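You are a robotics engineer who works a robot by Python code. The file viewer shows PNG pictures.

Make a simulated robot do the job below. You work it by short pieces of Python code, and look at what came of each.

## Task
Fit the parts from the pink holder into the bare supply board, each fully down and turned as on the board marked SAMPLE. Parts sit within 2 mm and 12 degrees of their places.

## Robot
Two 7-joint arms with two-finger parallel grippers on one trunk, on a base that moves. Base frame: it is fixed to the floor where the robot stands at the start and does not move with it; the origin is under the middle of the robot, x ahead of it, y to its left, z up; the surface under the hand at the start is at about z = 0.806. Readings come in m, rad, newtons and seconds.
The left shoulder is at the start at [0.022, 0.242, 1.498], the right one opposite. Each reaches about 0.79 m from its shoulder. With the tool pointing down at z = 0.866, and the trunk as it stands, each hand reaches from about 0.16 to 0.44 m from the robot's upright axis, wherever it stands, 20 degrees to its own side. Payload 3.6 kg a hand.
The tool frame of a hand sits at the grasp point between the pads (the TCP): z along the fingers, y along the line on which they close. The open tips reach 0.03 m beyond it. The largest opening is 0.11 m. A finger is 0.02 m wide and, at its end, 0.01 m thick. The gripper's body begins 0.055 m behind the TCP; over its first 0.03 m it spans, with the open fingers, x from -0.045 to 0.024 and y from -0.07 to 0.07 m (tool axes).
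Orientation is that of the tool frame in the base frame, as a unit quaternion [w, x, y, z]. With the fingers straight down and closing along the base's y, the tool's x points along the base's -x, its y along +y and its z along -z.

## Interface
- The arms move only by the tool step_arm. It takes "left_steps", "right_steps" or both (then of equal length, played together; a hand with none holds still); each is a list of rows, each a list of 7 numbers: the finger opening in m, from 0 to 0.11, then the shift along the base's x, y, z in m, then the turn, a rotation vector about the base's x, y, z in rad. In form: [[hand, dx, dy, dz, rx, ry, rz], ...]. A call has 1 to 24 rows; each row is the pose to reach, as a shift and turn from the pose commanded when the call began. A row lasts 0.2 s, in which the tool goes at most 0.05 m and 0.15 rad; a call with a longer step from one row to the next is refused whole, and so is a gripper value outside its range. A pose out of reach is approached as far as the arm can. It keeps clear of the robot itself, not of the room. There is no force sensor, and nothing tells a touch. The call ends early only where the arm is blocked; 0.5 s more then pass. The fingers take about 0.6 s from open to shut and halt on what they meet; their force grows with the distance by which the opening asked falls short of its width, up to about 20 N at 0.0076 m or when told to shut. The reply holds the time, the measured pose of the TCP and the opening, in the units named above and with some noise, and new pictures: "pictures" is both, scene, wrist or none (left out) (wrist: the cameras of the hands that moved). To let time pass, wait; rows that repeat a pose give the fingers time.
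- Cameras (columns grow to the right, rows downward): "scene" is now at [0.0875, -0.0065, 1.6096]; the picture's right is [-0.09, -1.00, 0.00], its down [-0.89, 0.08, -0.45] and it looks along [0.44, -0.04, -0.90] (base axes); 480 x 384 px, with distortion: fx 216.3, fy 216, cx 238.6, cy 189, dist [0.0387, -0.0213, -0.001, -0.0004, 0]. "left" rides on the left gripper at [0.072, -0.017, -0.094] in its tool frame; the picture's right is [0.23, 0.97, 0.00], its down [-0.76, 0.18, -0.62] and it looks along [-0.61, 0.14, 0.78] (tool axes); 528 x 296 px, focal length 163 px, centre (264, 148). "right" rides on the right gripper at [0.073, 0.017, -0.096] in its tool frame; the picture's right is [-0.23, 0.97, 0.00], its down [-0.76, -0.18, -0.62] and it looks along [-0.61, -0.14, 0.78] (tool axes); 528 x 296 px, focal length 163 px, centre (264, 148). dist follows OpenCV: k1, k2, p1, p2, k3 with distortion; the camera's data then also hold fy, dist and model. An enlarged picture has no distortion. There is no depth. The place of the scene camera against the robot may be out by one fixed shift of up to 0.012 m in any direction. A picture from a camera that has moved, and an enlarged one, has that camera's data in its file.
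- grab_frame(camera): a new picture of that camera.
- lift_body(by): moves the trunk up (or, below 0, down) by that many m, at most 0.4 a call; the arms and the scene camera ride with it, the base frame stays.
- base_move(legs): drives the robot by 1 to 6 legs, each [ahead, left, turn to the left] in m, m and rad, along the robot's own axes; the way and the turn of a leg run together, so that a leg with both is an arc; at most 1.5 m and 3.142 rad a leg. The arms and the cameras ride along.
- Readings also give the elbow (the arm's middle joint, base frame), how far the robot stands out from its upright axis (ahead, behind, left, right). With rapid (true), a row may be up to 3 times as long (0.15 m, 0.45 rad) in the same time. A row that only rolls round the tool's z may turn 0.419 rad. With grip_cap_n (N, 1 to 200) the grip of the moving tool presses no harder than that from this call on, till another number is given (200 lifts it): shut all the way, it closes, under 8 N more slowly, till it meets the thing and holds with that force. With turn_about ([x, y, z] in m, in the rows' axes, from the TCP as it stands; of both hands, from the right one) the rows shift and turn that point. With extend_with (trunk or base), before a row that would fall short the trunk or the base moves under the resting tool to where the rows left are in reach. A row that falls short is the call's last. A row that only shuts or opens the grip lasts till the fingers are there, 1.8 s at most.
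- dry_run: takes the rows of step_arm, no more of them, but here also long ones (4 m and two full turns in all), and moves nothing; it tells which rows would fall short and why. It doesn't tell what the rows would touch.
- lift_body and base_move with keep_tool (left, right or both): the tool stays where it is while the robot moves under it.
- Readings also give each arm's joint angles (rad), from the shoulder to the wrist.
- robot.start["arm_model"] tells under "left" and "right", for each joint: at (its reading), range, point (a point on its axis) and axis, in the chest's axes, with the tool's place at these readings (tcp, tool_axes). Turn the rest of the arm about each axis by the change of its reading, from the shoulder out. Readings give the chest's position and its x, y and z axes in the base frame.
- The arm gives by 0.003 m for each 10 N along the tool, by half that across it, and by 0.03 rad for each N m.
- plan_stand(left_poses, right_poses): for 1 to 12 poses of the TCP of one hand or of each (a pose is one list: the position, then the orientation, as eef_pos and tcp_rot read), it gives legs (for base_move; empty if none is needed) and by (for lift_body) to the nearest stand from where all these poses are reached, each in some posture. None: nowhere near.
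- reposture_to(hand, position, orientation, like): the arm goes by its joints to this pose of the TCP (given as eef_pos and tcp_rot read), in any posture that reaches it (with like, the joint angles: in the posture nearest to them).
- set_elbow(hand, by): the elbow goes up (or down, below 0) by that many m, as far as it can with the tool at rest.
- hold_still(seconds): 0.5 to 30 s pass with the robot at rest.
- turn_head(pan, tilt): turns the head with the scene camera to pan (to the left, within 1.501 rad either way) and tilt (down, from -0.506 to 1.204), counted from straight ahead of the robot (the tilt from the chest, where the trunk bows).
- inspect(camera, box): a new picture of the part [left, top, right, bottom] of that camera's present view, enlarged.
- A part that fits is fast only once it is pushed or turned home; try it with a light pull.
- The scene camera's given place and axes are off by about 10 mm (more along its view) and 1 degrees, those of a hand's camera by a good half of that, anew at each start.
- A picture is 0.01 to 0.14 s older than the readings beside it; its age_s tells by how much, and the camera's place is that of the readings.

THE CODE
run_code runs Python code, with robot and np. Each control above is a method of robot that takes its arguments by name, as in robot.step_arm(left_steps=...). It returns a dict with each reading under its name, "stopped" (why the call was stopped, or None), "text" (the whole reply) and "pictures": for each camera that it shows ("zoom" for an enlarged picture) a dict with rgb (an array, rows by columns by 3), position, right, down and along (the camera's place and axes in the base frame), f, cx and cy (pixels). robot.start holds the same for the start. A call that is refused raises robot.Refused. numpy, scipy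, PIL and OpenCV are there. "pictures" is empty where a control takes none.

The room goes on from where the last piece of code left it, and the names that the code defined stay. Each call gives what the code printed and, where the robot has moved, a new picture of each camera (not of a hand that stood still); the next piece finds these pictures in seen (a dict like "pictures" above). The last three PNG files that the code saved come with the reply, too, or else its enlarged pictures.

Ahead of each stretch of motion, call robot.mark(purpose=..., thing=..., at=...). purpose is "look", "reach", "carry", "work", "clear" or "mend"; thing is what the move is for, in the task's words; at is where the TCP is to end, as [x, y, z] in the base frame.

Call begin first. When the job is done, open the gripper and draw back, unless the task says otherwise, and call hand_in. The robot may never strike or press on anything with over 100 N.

Request:
begin()

```text
The code runs in /workdir/runs/start0.
t: 0.0
left_eef_pos: [0.4033, 0.0789, 1.0552]
left_tcp_rot: [0.0, 0.0, 1.0, -0.001]
left_grip_width: 0.1097
left_joint angles: [0.304, -0.129, -0.379, 1.464, 0.798, -2.243, 1.203]
left_elbow: [0.1393, 0.1905, 1.2115]
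right_eef_pos: [0.4775, -0.2637, 1.1478]
right_tcp_rot: [0.0, 0.001, 1.0, -0.001]
right_grip_width: 0.1101
right_joint angles: [0.565, -0.175, 0.284, 1.477, 1.766, 2.59, 1.801]
right_elbow: [0.2098, -0.1976, 1.2503]
trunk travel left (down, up): [-0.612, 0.151]
robot x, y, heading: [-0.0004, 0.001, 0.004]
stands out: [0.53, 0.278, 0.302, 0.335]
chest position: [0.0038, -0.0003, 1.4976]
chest axes: [[1.0, 0.0, -0.0062], [0.0, 1.0, 0.0001], [0.0062, -0.0001, 1.0]]
head pan, tilt: [-0.086, 1.108]
at 0 s; pictures: scene, right, left
```

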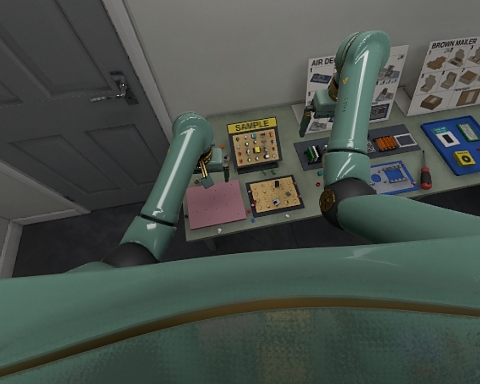

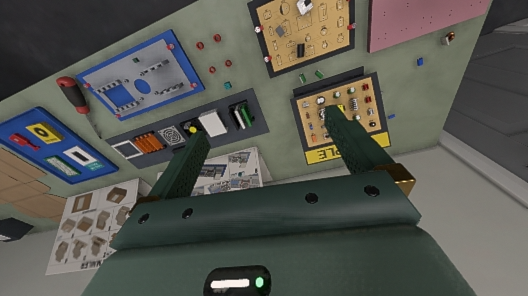

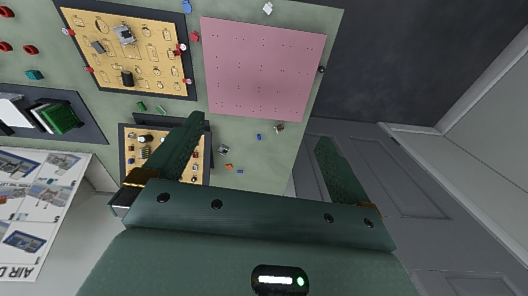

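```python
import numpy as np, cv2
from PIL import Image
print(robot.start.keys())
for k,v in robot.start['pictures'].items():
    print(k,{a:b for a,b in v.items() if a!='rgb'})
print(robot.start['arm_model'])
r=robot.inspect(camera='scene',box=[175,105,315,235])
print(r['text'])
z=r['pictures']['zoom']; print({a:b for a,b in z.items() if a!='rgb'}, z['rgb'].shape)
r=robot.inspect(camera='left',box=[40,0,350,200])
r=robot.inspect(camera='right',box=[240,0,500,170])
```

```text
dict_keys(['stopped', 'text', 't', 'left_eef_pos', 'left_tcp_rot', 'left_grip_width', 'left_joint angles', 'left_elbow', 'right_eef_pos', 'right_tcp_rot', 'right_grip_width', 'right_joint angles', 'right_elbow', 'trunk travel left (down, up)', 'robot x, y, heading', 'stands out', 'chest position', 'chest axes', 'head pan, tilt', 'pictures', 'arm_model'])
scene {'position': array([ 0.0875, -0.0065,  1.6096]), 'right': array([-0.0857, -0.9963,  0.    ]), 'down': array([-0.8922,  0.0768, -0.4451]), 'along': array([ 0.4434, -0.0381, -0.8955]), 'f': 216.3, 'cx': 238.6, 'cy': 189.0, 'fy': 216.0, 'dist': array([ 0.0387, -0.0213, -0.001 , -0.0004,  0.    ]), 'model': 'radial', 'age_s': 0.021}
right {'position': array([ 0.4065, -0.248 ,  1.243 ]), 'right': array([2.290e-01, 9.734e-01, 7.000e-04]), 'down': array([ 0.7621, -0.1798,  0.622 ]), 'along': array([ 0.6056, -0.1419, -0.783 ]), 'f': 163.0, 'cx': 264.0, 'cy': 148.0, 'age_s': 0.034}
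left {'position': array([0.3315, 0.0614, 1.1499]), 'right': array([-0.2277,  0.9737,  0.0012]), 'down': array([0.7625, 0.1775, 0.6222]), 'along': array([ 0.6057,  0.1426, -0.7829]), 'f': 163.0, 'cx': 264.0, 'cy': 148.0, 'age_s': 0.028}
{'left': {'at': [0.30439, -0.12915, -0.37874, 1.46433, 0.79814, -2.24327, 1.20183], 'range': [[-1.15192, 2.96706], [-0.40143, 2.56563], [-2.56563, 2.56563], [0.03491, 2.51327], [-2.86234, 2.86234], [-2.86234, 2.86234], [-3.00197, 3.00197]], 'point': [[0.0194, 0.1738, 0.0002], [0.0194, 0.2418, 0.0002], [0.0473, 0.2297, -0.0883], [0.1377, 0.1909, -0.2854], [0.2264, 0.1534, -0.2934], [0.4024, 0.0793, -0.25], [0.4027, 0.0793, -0.305]], 'axis': [[0.0, -1.0, 0.0001], [0.9539, 0.0, 0.3], [-0.2975, 0.1289, 0.946], [-0.3887, -0.9214, 0.0033], [-0.8987, 0.3783, -0.2219], [-0.8104, -0.3124, 0.4956], [-0.0056, -0.0001, 1.0]], 'slides': [False, False, False, False, False, False, False], 'tcp': [0.4035, 0.0794, -0.44], 'tool_axes': [[-1.0, -0.0001, -0.0056], [-0.0001, 1.0, 0.0001], [0.0056, 0.0001, -1.0]]}, 'right': {'at': [0.56601, -0.17453, 0.28484, 1.47707, 1.76558, 2.58989, 1.80083], 'range': [[-1.15192, 2.96706], [-0.40143, 2.56563], [-2.56563, 2.56563], [0.03491, 2.51327], [-2.86234, 2.86234], [-2.86234, 2.86234], [-3.00197, 3.00197]], 'point': [[0.0194, -0.1736, 0.0003], [0.0194, -0.2416, 0.0003], [0.0689, -0.2254, -0.0775], [0.2087, -0.1956, -0.2452], [0.303, -0.2137, -0.2343], [0.4757, -0.2644, -0.1572], [0.4761, -0.2644, -0.2122]], 'axis': [[0.0, -1.0, 0.0001], [-0.8438, 0.0, -0.5366], [0.5285, 0.1736, -0.831], [-0.1477, -0.9451, -0.2914], [0.8818, -0.2593, 0.3939], [0.8463, 0.1976, -0.4947], [0.0064, 0.0004, -1.0]], 'slides': [False, False, False, False, False, False, False], 'tcp': [0.4769, -0.2644, -0.3471], 'tool_axes': [[-1.0, 0.0, -0.0064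], [0.0, 1.0, 0.0004], [0.0064, 0.0004, -1.0]]}}
2.96 times; it has an f, cx and cy of its own
{'position': array([ 0.0875, -0.0065,  1.6096]), 'right': array([-0.0857, -0.9963,  0.    ]), 'down': array([-0.8922,  0.0768, -0.4451]), 'along': array([ 0.4434, -0.0381, -0.8955]), 'f': 640.6, 'cx': 221.1, 'cy': 247.5, 'age_s': 0.021} (384, 480, 3)
at 0 s; pictures: 002_zoom.png, 003_zoom.png, 004_zoom.png
```

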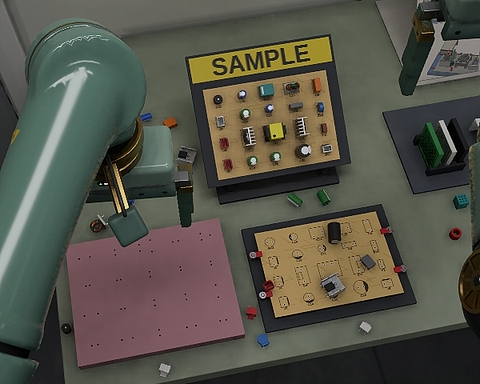

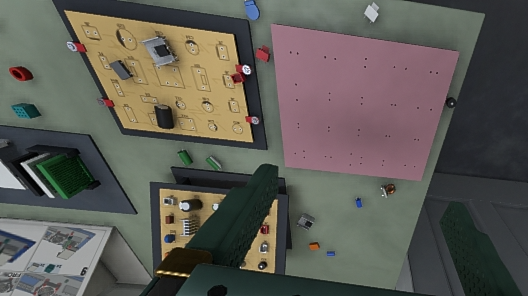

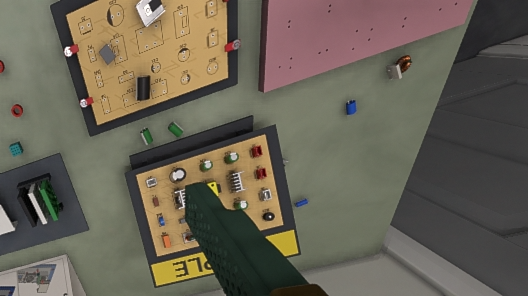

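```python
def zoom(cam,box,name=None,scale=2):
    r=robot.inspect(camera=cam,box=box)
    z=r['pictures']['zoom']
    if name:
        im=Image.fromarray(z['rgb']); im=im.resize((im.width*scale,im.height*scale),Image.LANCZOS); im.save(name)
    return z
z1=zoom('scene',[222,112,302,176],'a.png')
z2=zoom('scene',[232,165,312,229],'b.png')
z3=zoom('scene',[178,165,268,237],'c.png')
```

```text
at 0 s; pictures: a.png, b.png, c.png
```

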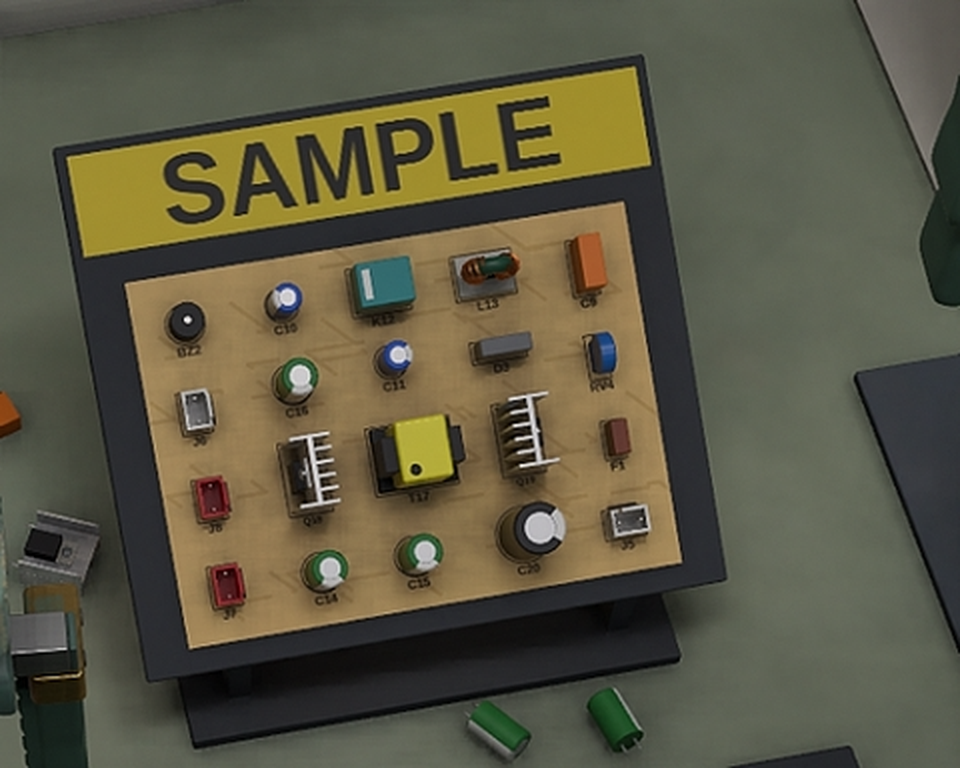

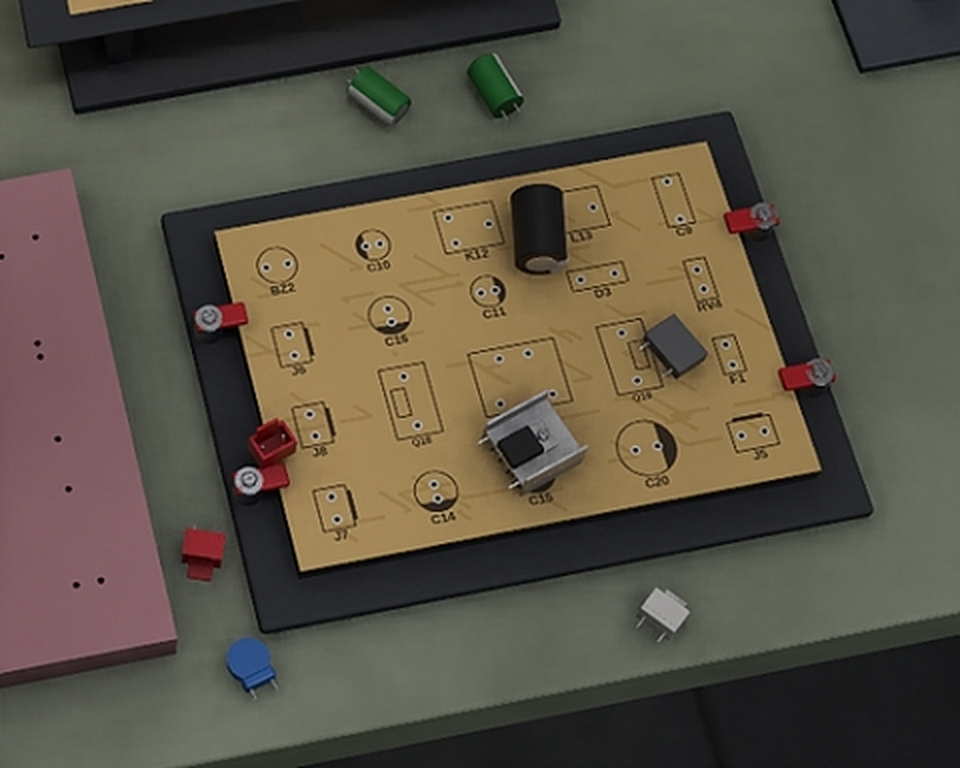

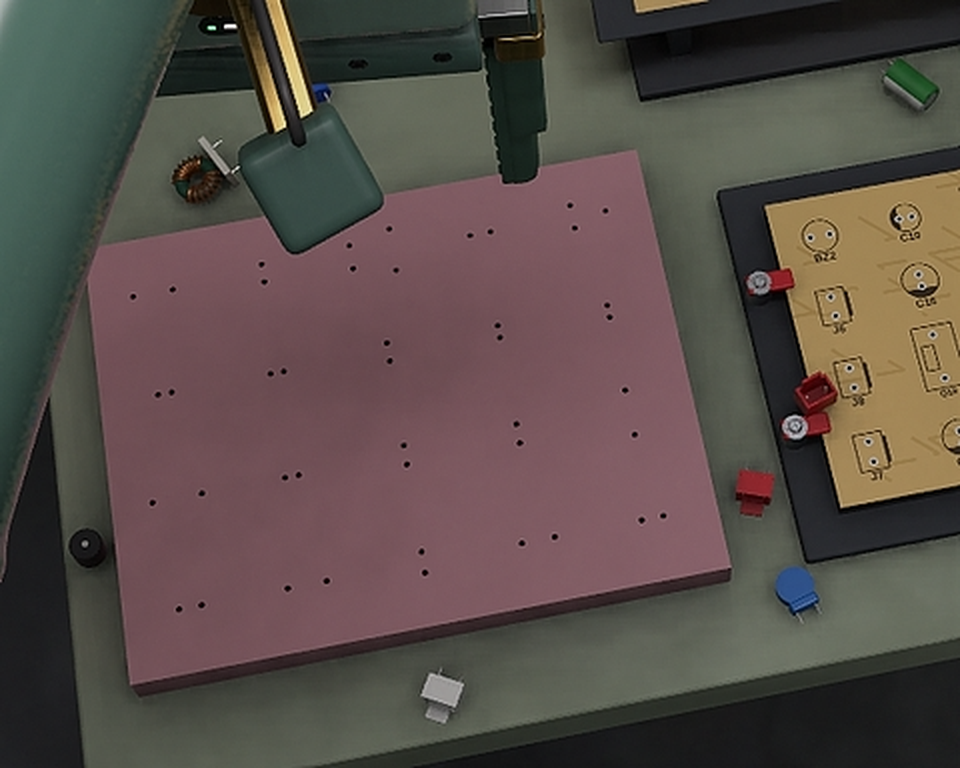

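```python
import time
z1=zoom('scene',[280,120,400,216],'a.png')
z2=zoom('scene',[150,190,310,318],'b.png')
z3=zoom('scene',[360,90,480,210],'c.png')
```

```text
at 0 s; pictures: a.png, b.png, c.png
```

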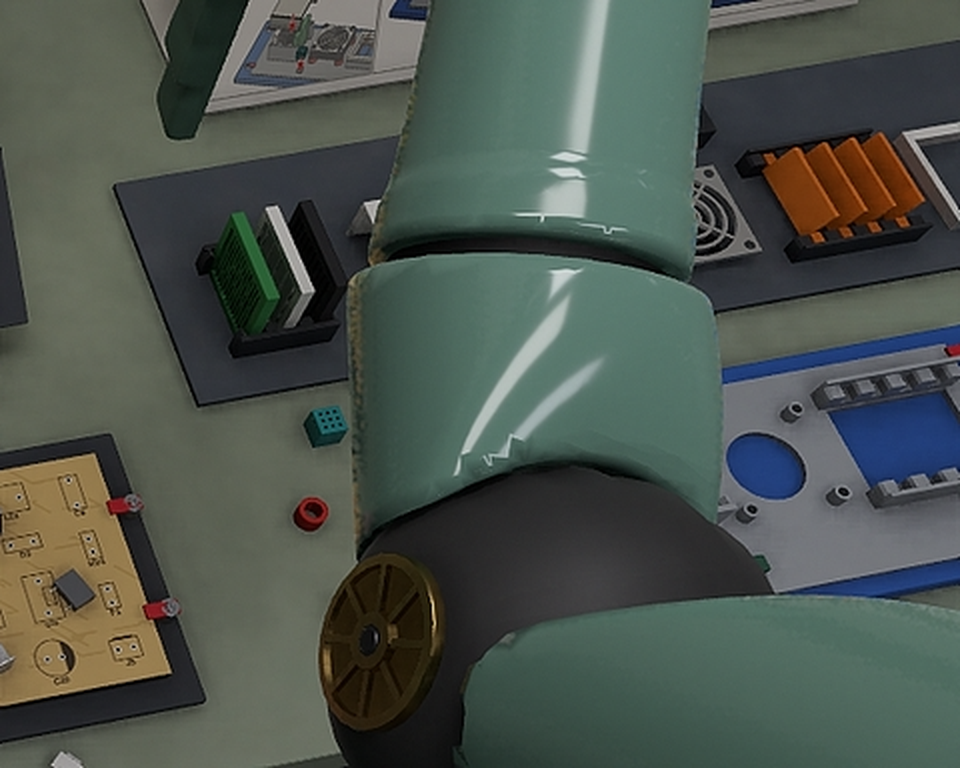

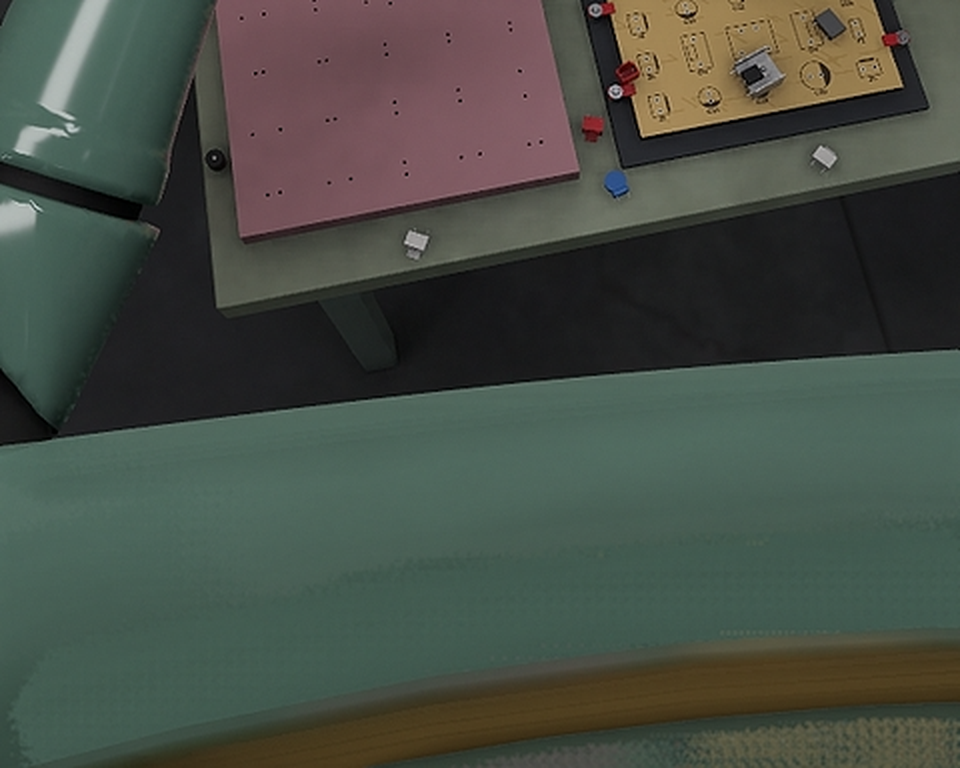

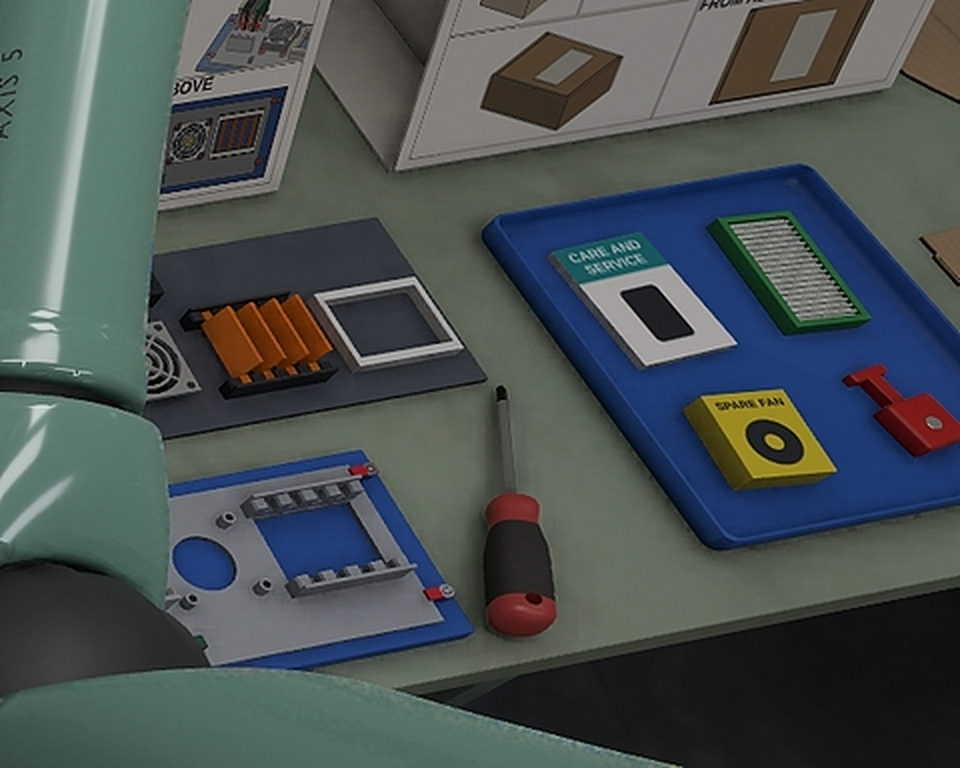

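```python
z1=zoom('left',[195,105,315,190],'a.png')
z2=zoom('right',[360,10,500,140],'b.png')
z3=zoom('right',[170,20,350,140],'c.png')
```

```text
at 0 s; pictures: a.png, b.png, c.png
```

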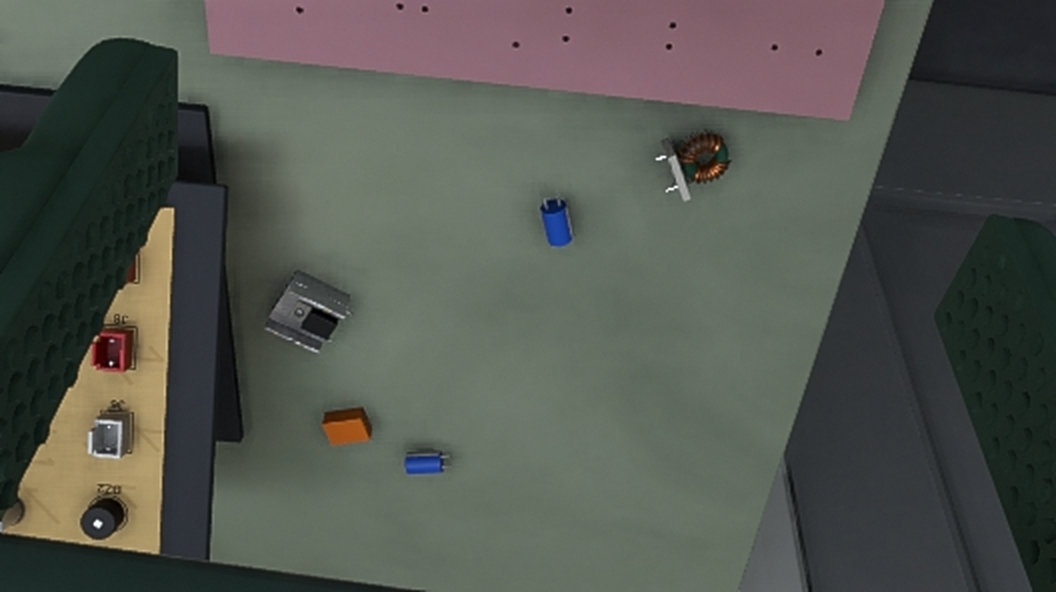

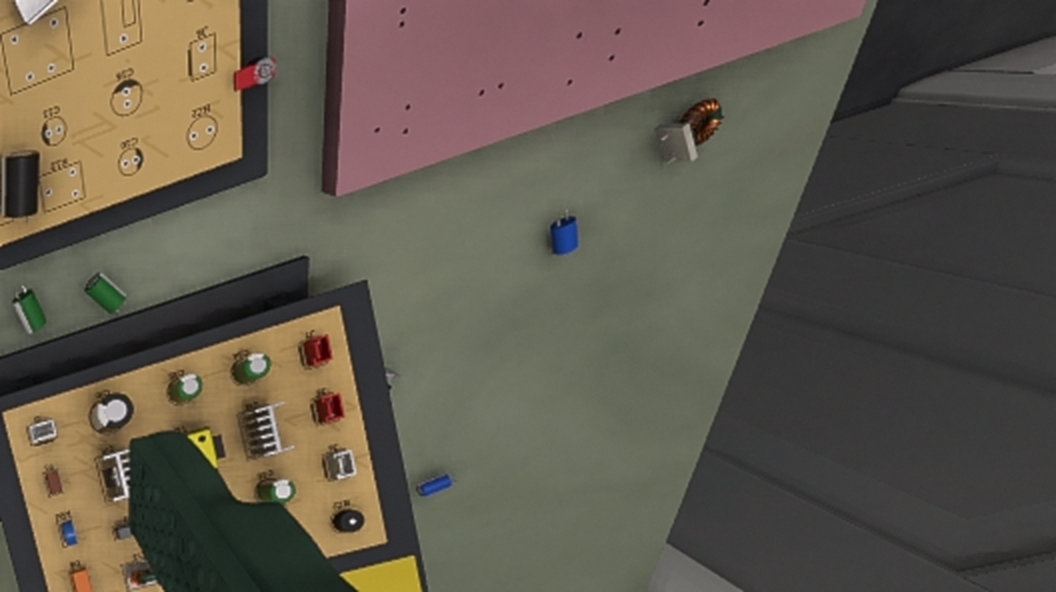

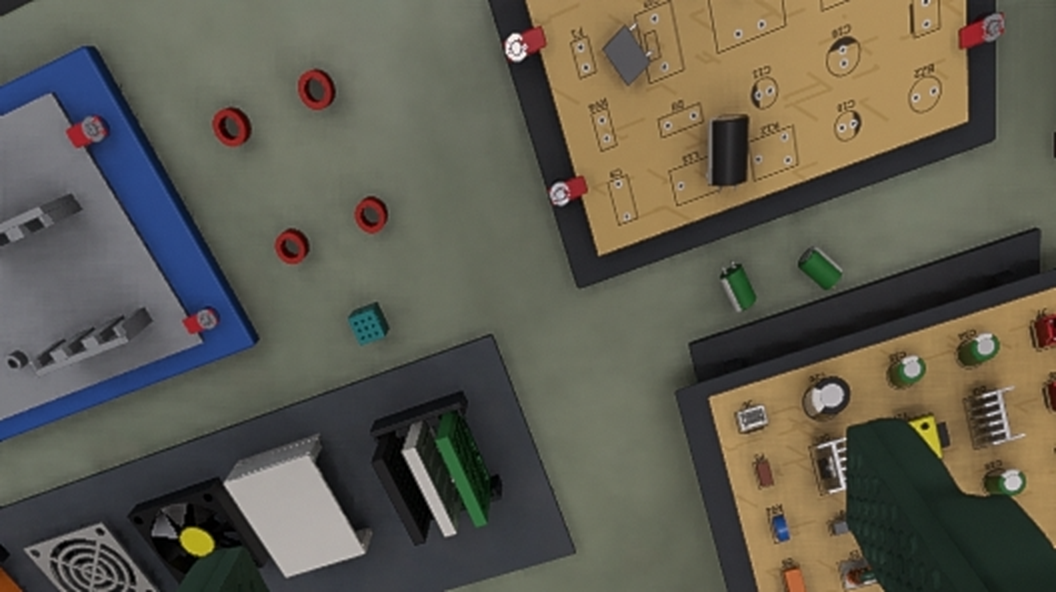

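```python
def bright(z,name,g=0.5,scale=2):
    a=(255*(z['rgb']/255.)**g).astype(np.uint8)
    im=Image.fromarray(a); im=im.resize((im.width*scale,im.height*scale),Image.LANCZOS); im.save(name)
bright(zoom('left',[290,0,528,134]),'a.png')
bright(zoom('scene',[0,140,200,300]),'b.png')
bright(zoom('scene',[250,170,480,290]),'c.png')
```

```text
at 0 s; pictures: a.png, b.png, c.png
```

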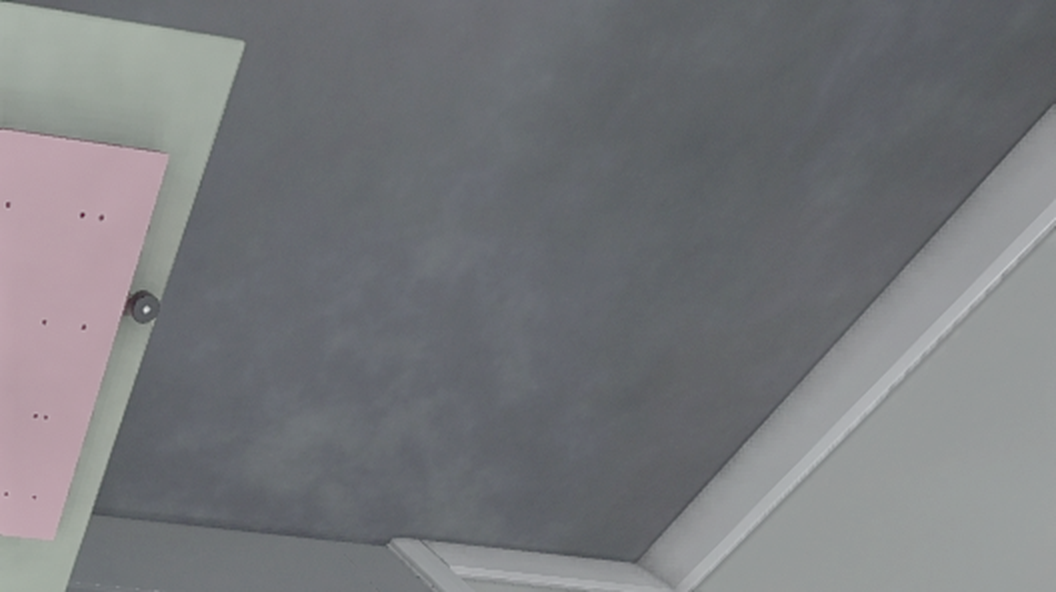

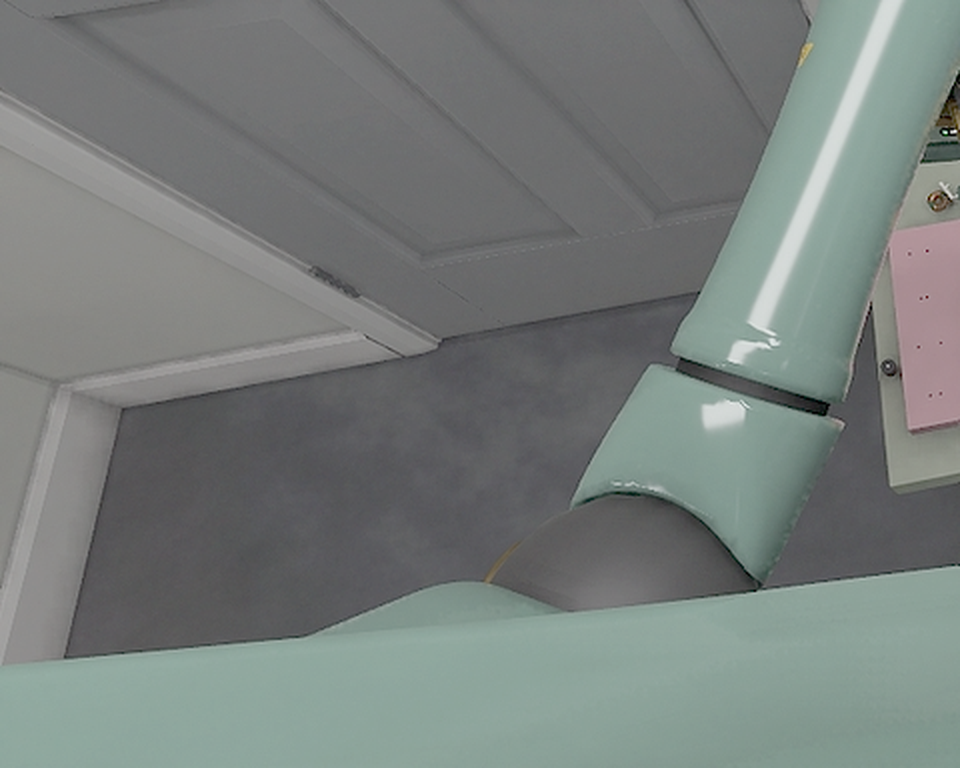

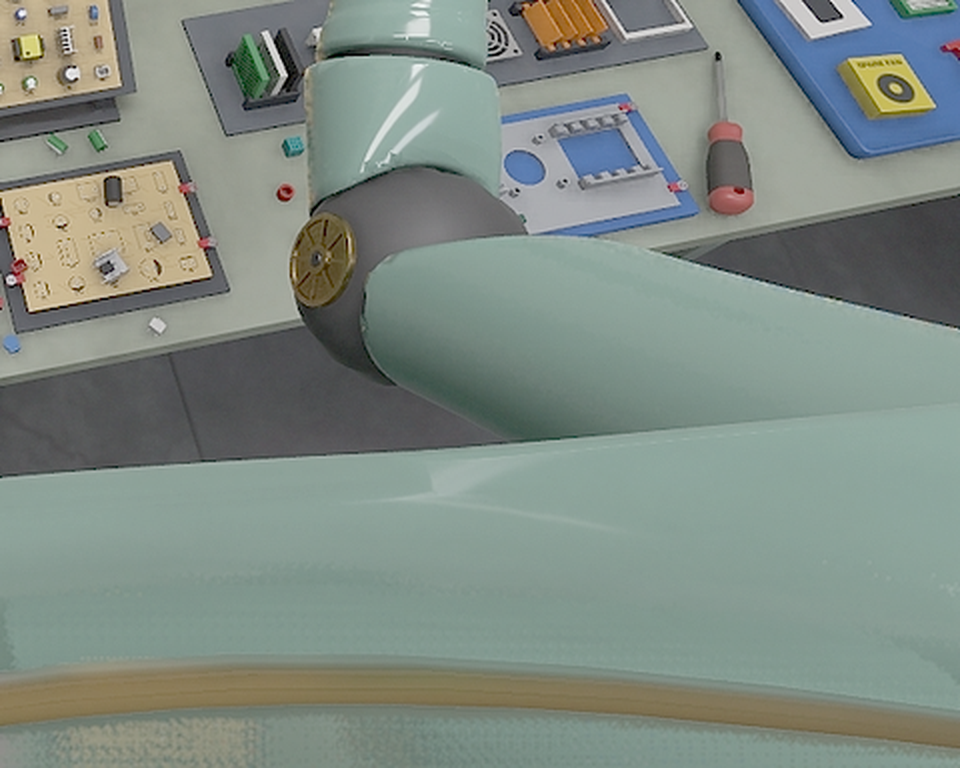

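```python
from scipy.spatial.transform import Rotation as Rot
import pickle
def ray(z,u,v):
    d=z['along']+z['right']*(u-z['cx'])/z['f']+z['down']*(v-z['cy'])/z['f']
    return z['position'],d/np.linalg.norm(d)
def onz(z,u,v,h):
    p,d=ray(z,u,v); return p+d*(h-p[2])/d[2]
def proj(z,P):
    P=np.asarray(P,float)-z['position']
    w=P@z['along']
    return np.stack([z['cx']+z['f']*(P@z['right'])/w, z['cy']+z['f']*(P@z['down'])/w],-1)
def tri(rays):
    A=np.zeros((3,3));b=np.zeros(3)
    for p,d in rays:
        M=np.eye(3)-np.outer(d,d);A+=M;b+=M@p
    X=np.linalg.solve(A,b)
    return X,[np.linalg.norm(np.cross(X-p,d)) for p,d in rays]
S0=zoom('scene',[232,165,312,229])
L0=zoom('left',[60,0,210,110],'a.png')
R0=zoom('right',[245,0,375,85],'b.png')
S1=zoom('scene',[178,165,268,237])
for n,(u,v) in dict(TL=(215,232),TR=(707,142),BR=(820,470),BL=(300,571)).items():
    print(n,onz(S0,u/2,v/2,0.806).round(4))
for n,(u,v) in dict(TL=(88,246),TR=(637,151),BR=(730,568),BL=(133,683)).items():
    print(n,onz(S1,u/2,v/2,0.806).round(4))
```

```text
TL [ 0.5031 -0.0895  0.806 ]
TR [ 0.524  -0.2677  0.806 ]
BR [ 0.3965 -0.2811  0.806 ]
BL [ 0.3759 -0.1036  0.806 ]
TL [0.5082 0.1752 0.806 ]
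TR [ 0.5321 -0.0415  0.806 ]
BR [ 0.3562 -0.0607  0.806 ]
BL [0.3318 0.1555 0.806 ]
at 0 s; pictures: a.png, b.png
```

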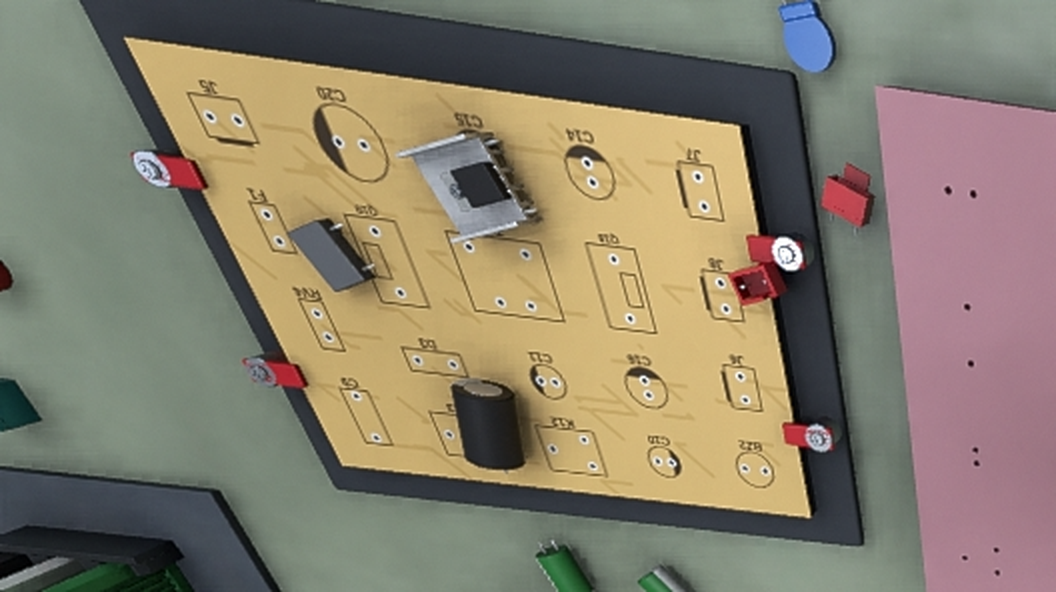

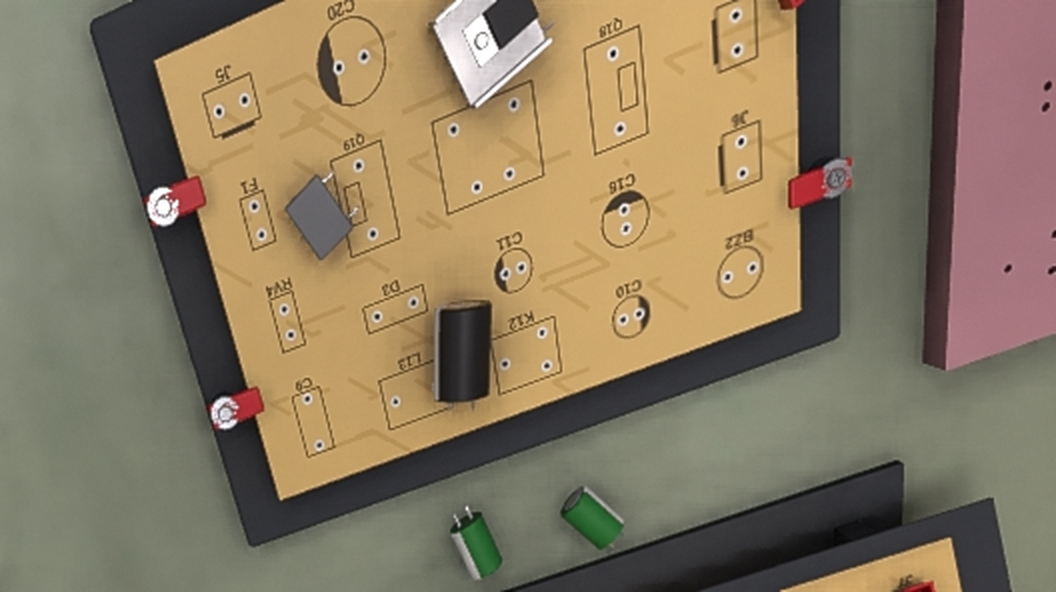

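```python
pts={'TL':[(215,232),(811,516),(801,311)],'TR':[(707,142),(341,465),(281,499)],'BR':[(820,470),(124,38),(155,61)],'BL':[(300,571),(741,126),None]}
for n,l in pts.items():
    rs=[ray(z,p[0]/2,p[1]/2) for z,p in zip((S0,L0,R0),l) if p]
    X,e=tri(rs); print(n,X.round(4),np.round(e,4))
    if len(rs)==3:
        X,e=tri(rs[1:]); print('   LR',X.round(4),np.round(e,4))
rs=[ray(S1,637/2,151/2),ray(R0,946/2,368/2)];print('holder TR',tri(rs))
rs=[ray(S1,730/2,568/2),ray(L0,876/2,86/2)];print('holder BR',tri(rs))
SA=zoom('scene',[228,124,284,172])
print({a:b for a,b in SA.items() if a!='rgb'})
Image.fromarray(SA['rgb']).resize((1440,1152),Image.LANCZOS).save('a.png')
RA=zoom('right',[292,75,392,150],'b.png',3)
```

```text
TL [ 0.4961 -0.0762  0.8118] [0.013  0.0096 0.0042]
   LR [ 0.4965 -0.0689  0.8043] [0.0002 0.0002]
TR [ 0.5174 -0.2527  0.8068] [0.0144 0.0078 0.0078]
   LR [ 0.5157 -0.2454  0.8035] [0.0014 0.0014]
BR [ 0.3911 -0.2658  0.8091] [0.0136 0.0076 0.0075]
   LR [ 0.3898 -0.2587  0.8063] [0.0019 0.0019]
BL [ 0.382  -0.103   0.7708] [0.0077 0.0077]
holder TR (array([ 0.51406362, -0.0395191 ,  0.84084402]), [np.float64(0.0012256102914443793), np.float64(0.0012256102914443559)])
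holder BR (array([ 0.35922806, -0.05623575,  0.77935053]), [np.float64(0.008240248929013172), np.float64(0.008240248929013247)])
{'position': array([ 0.0875, -0.0065,  1.6096]), 'right': array([-0.0857, -0.9963,  0.    ]), 'down': array([-0.8922,  0.0768, -0.4451]), 'along': array([ 0.4434, -0.0381, -0.8955]), 'f': 1736.7, 'cx': 100.6, 'cy': 520.5, 'age_s': 0.021}
at 0 s; pictures: a.png, b.png
```

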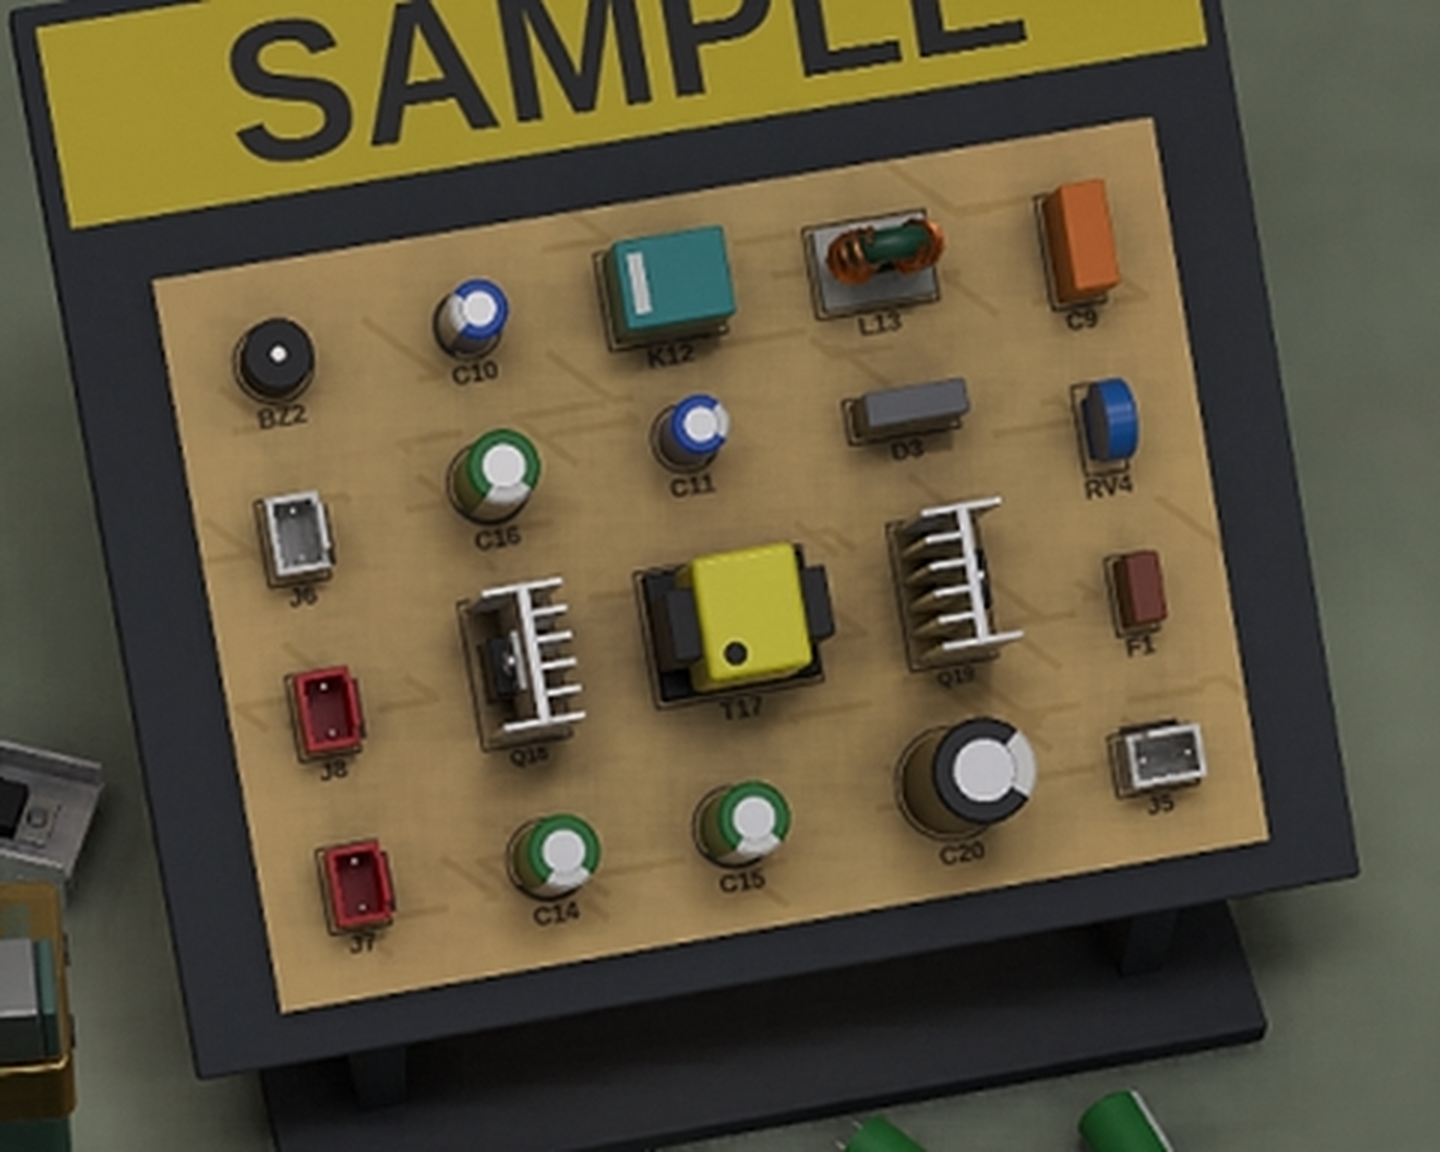

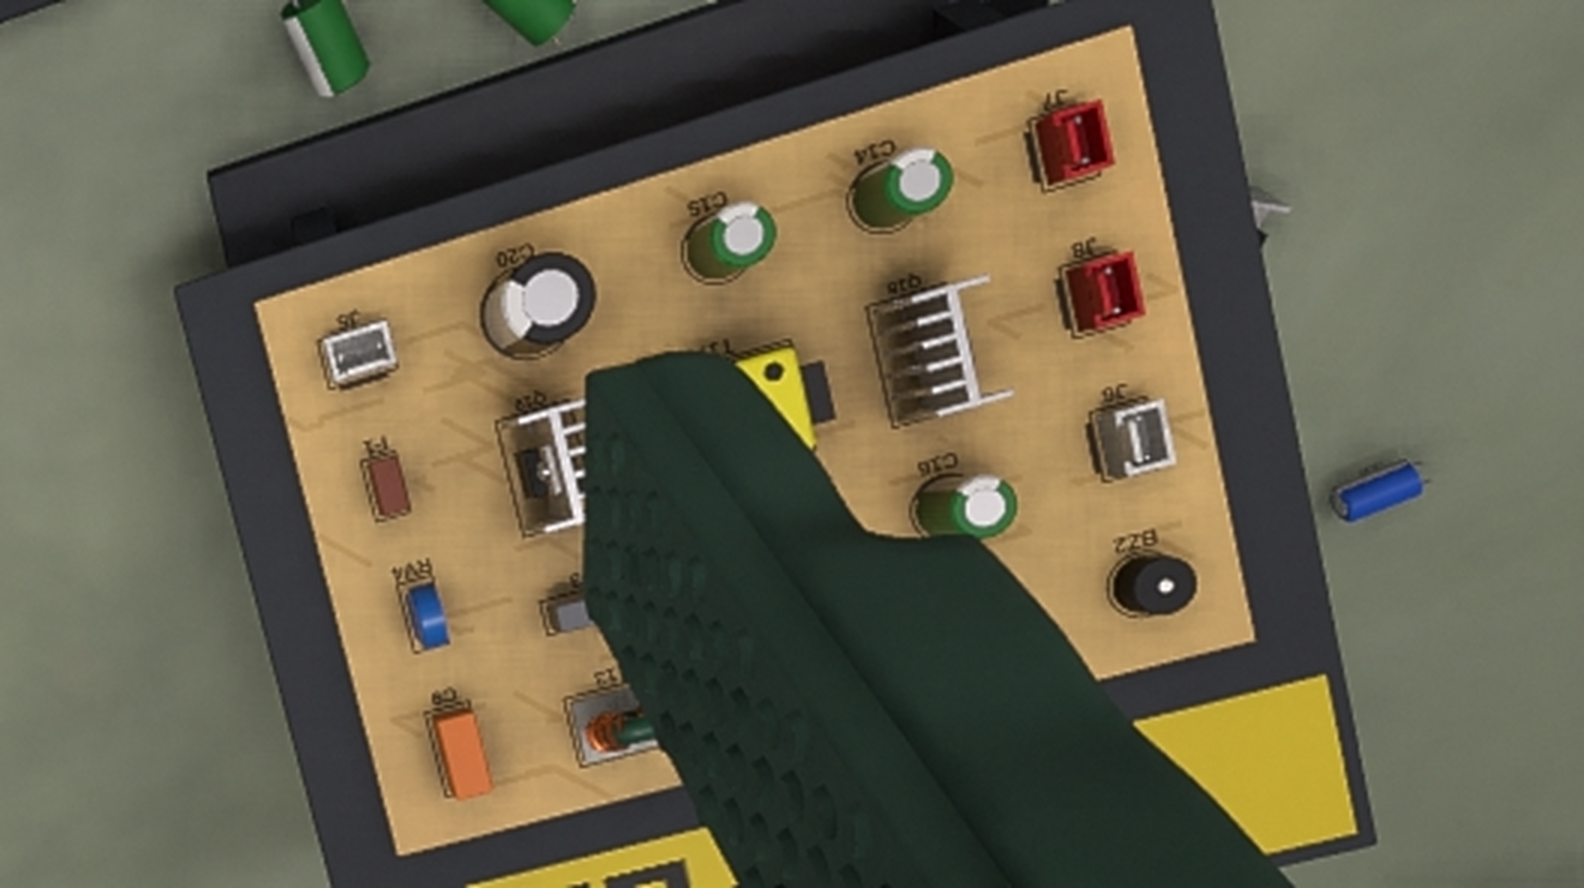

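```python
def crop(cam,P,size_m=0.05,out=300,zz=None):
    """enlarged picture around world point P; returns zoom dict and a crop"""
    base=zz or robot.grab_frame(camera=cam)['pictures'][cam]
    uv=proj(base,P); H,W=base['rgb'].shape[:2]
    w,h=W/6,H/6
    l=min(max(uv[0]-w/2,0),W-w); t=min(max(uv[1]-h/2,0),H-h)
    z=robot.inspect(camera=cam,box=[l,t,l+w,t+h])['pictures']['zoom']
    uv=proj(z,P); d=(np.asarray(P)-z['position'])@z['along']
    r=size_m/2*z['f']/d
    s=out/(2*r)
    M=np.array([[s,0,out/2-s*uv[0]],[0,s,out/2-s*uv[1]]])
    return z,cv2.warpAffine(z['rgb'],M,(out,out),flags=cv2.INTER_CUBIC)
g=robot.grab_frame(camera='left'); print(g.keys(), g['text'])
Lb=g['pictures']['left']
Lz=zoom('left',[195,105,315,190])
loc={}
for n,(u,v) in dict(tor=(695,162),blueA=(556,224),hsA=(308,312),orange=(346,427),blueB=(426,463)).items():
    loc[n]=onz(Lz,u/2,v/2,0.798)
for n,(u,v,h) in dict(hsB=(470,190,.812),D3=(332,255,.808),C20=(488,425,.813),redA=(757,284,.811),redB=(848,197,.797),RV4=(806,40,.797)).items():
    loc[n]=onz(L0,u/2,v/2,h)
for n,(u,v) in dict(grA=(476,545),grB=(592,517)).items(): loc[n]=onz(R0,u/2,v/2,0.798)
loc['BZ']=onz(Lb,322,69,0.798); loc['whA']=onz(Lb,268,8,0.798)
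loc['whB']=onz(S0,665/2,612/2,0.798)+[-0.008,0.021,0]
for n,p in loc.items(): print(n,p.round(3))
ims=[]
for n,p in loc.items():
    try:
        z,im=crop('left',p,0.05,280,Lb)
    except Exception as e:
        im=np.zeros((280,280,3),np.uint8)
    im=im.copy(); cv2.putText(im,n,(3,15),0,0.55,(255,255,0),1); ims.append(im)
def grid(ims,nc,name):
    ims=list(ims)
    while len(ims)%nc: ims.append(np.zeros_like(ims[0]))
    Image.fromarray(np.vstack([np.hstack(ims[i:i+nc]) for i in range(0,len(ims),nc)])).save(name)
grid(ims,4,'a.png')
```

```text
dict_keys(['stopped', 'text', 'taken', 'pictures']) taken
tor [0.533 0.148 0.798]
blueA [0.571 0.105 0.798]
hsA [0.636 0.017 0.798]
orange [0.697 0.038 0.798]
blueB [0.711 0.075 0.798]
hsB [ 0.408 -0.165  0.812]
D3 [ 0.439 -0.218  0.808]
C20 [ 0.484 -0.179  0.813]
redA [ 0.415 -0.08   0.811]
redB [ 0.385 -0.054  0.797]
RV4 [ 0.347 -0.065  0.797]
grA [ 0.548 -0.178  0.798]
grB [ 0.548 -0.136  0.798]
BZ [0.382 0.192 0.798]
whA [0.317 0.065 0.798]
whB [ 0.346 -0.201  0.798]
at 0 s; pictures: a.png
```

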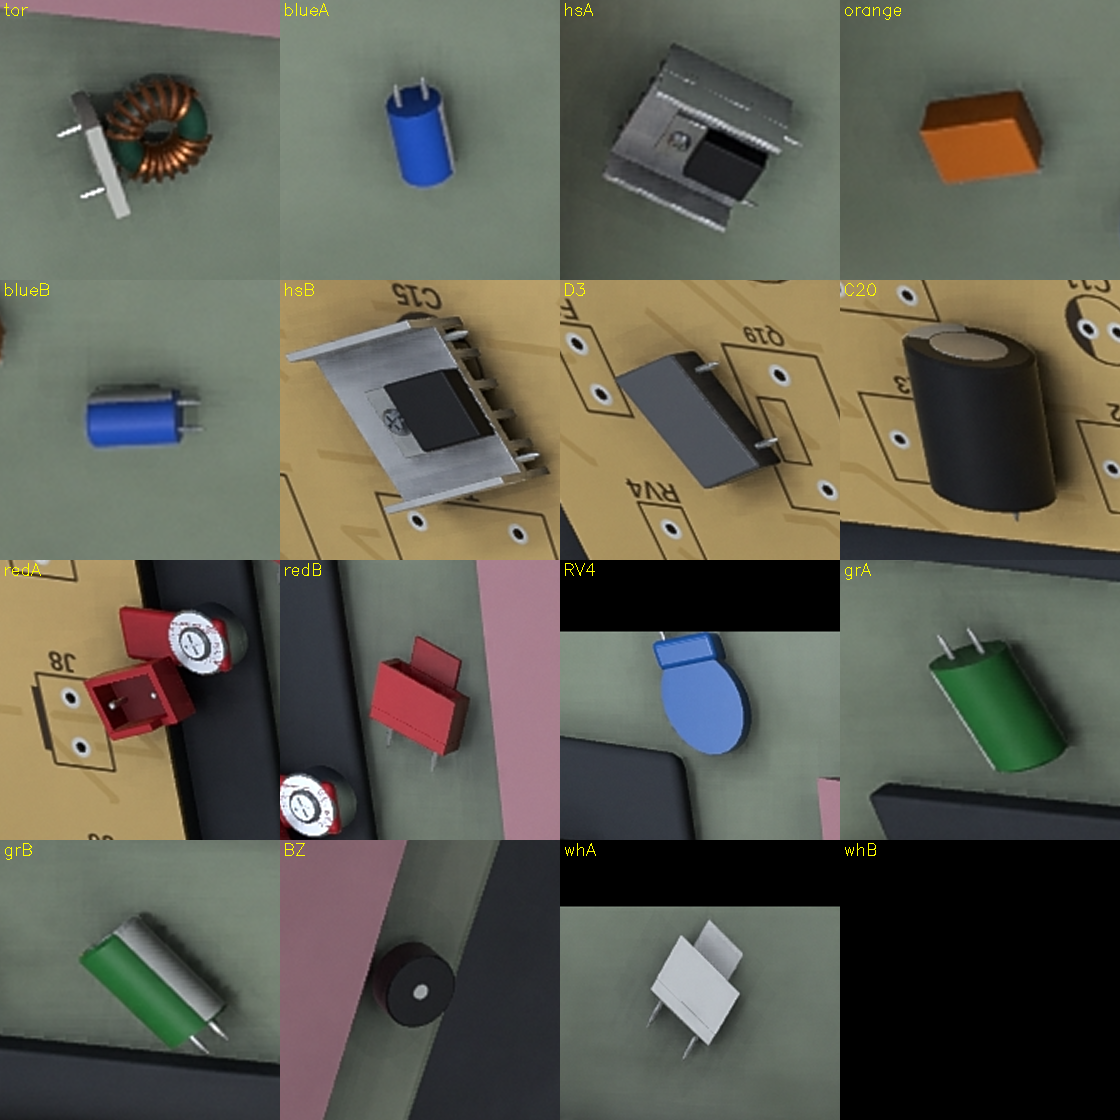

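```python
def Rq(q): return Rot.from_quat([q[1],q[2],q[3],q[0]]).as_matrix()
def qR(R):
    q=Rot.from_matrix(R).as_quat(); return [float(q[3]),float(q[0]),float(q[1]),float(q[2])]
def Rdown(yaw):
    "tool z down; tool x (camera side) points along azimuth yaw"
    x=np.array([np.cos(yaw),np.sin(yaw),0]);z=np.array([0,0,-1.]);return np.column_stack([x,np.cross(z,x),z])
def pose(p,R): return [float(a) for a in p]+qR(R)
pi=np.pi
for lp,rp in [([[0.45,-0.17,0.84]],[[0.5,-0.1,0.84],[0.4,-0.25,0.84]]),([[0.71,0.075,0.825]],[[0.5,-0.1,0.84],[0.4,-0.25,0.84]]),([[0.71,0.075,0.825],[0.32,0.065,0.825],[0.55,-0.18,0.825]],[[0.5,-0.1,0.84],[0.4,-0.25,0.84]]),([[0.35,0.4,0.03]],None)]:
    kw=dict(left_poses=[pose(p,Rdown(pi)) for p in lp])
    if rp: kw['right_poses']=[pose(p,Rdown(pi)) for p in rp]
    try:
        r=robot.plan_stand(**kw); print(r['text'])
    except Exception as e: print('ERR',e)
r=robot.dry_run(left_steps=[[0.05,0.3,0,-0.23,0,0,0]]); print(r['text'], r.keys())
print([m for m in dir(robot) if not m.startswith('_')])
```

```text
legs: [[0.15, -0.075, 0.0]]
by: -0.3
legs: [[0.075, -0.075, 0.0], [0.0, 0.0, -0.262]]
by: -0.4
legs: [[-0.075, 0.15, 0.0], [0.0, 0.0, -0.524]]
by: -0.6
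legs: None
by: None
left hand would fall short: row 1 (row 1: the arm is stretched; short by 0.254 m and 0.0 rad; the last pose is in reach with the trunk moved by -0.55 m; with extend_with the robot looks for a place from which the rows are in reach) dict_keys(['stopped', 'text', 'left hand would fall short', 'pictures'])
['Refused', 'start']
at 0 s; pictures: scene
```

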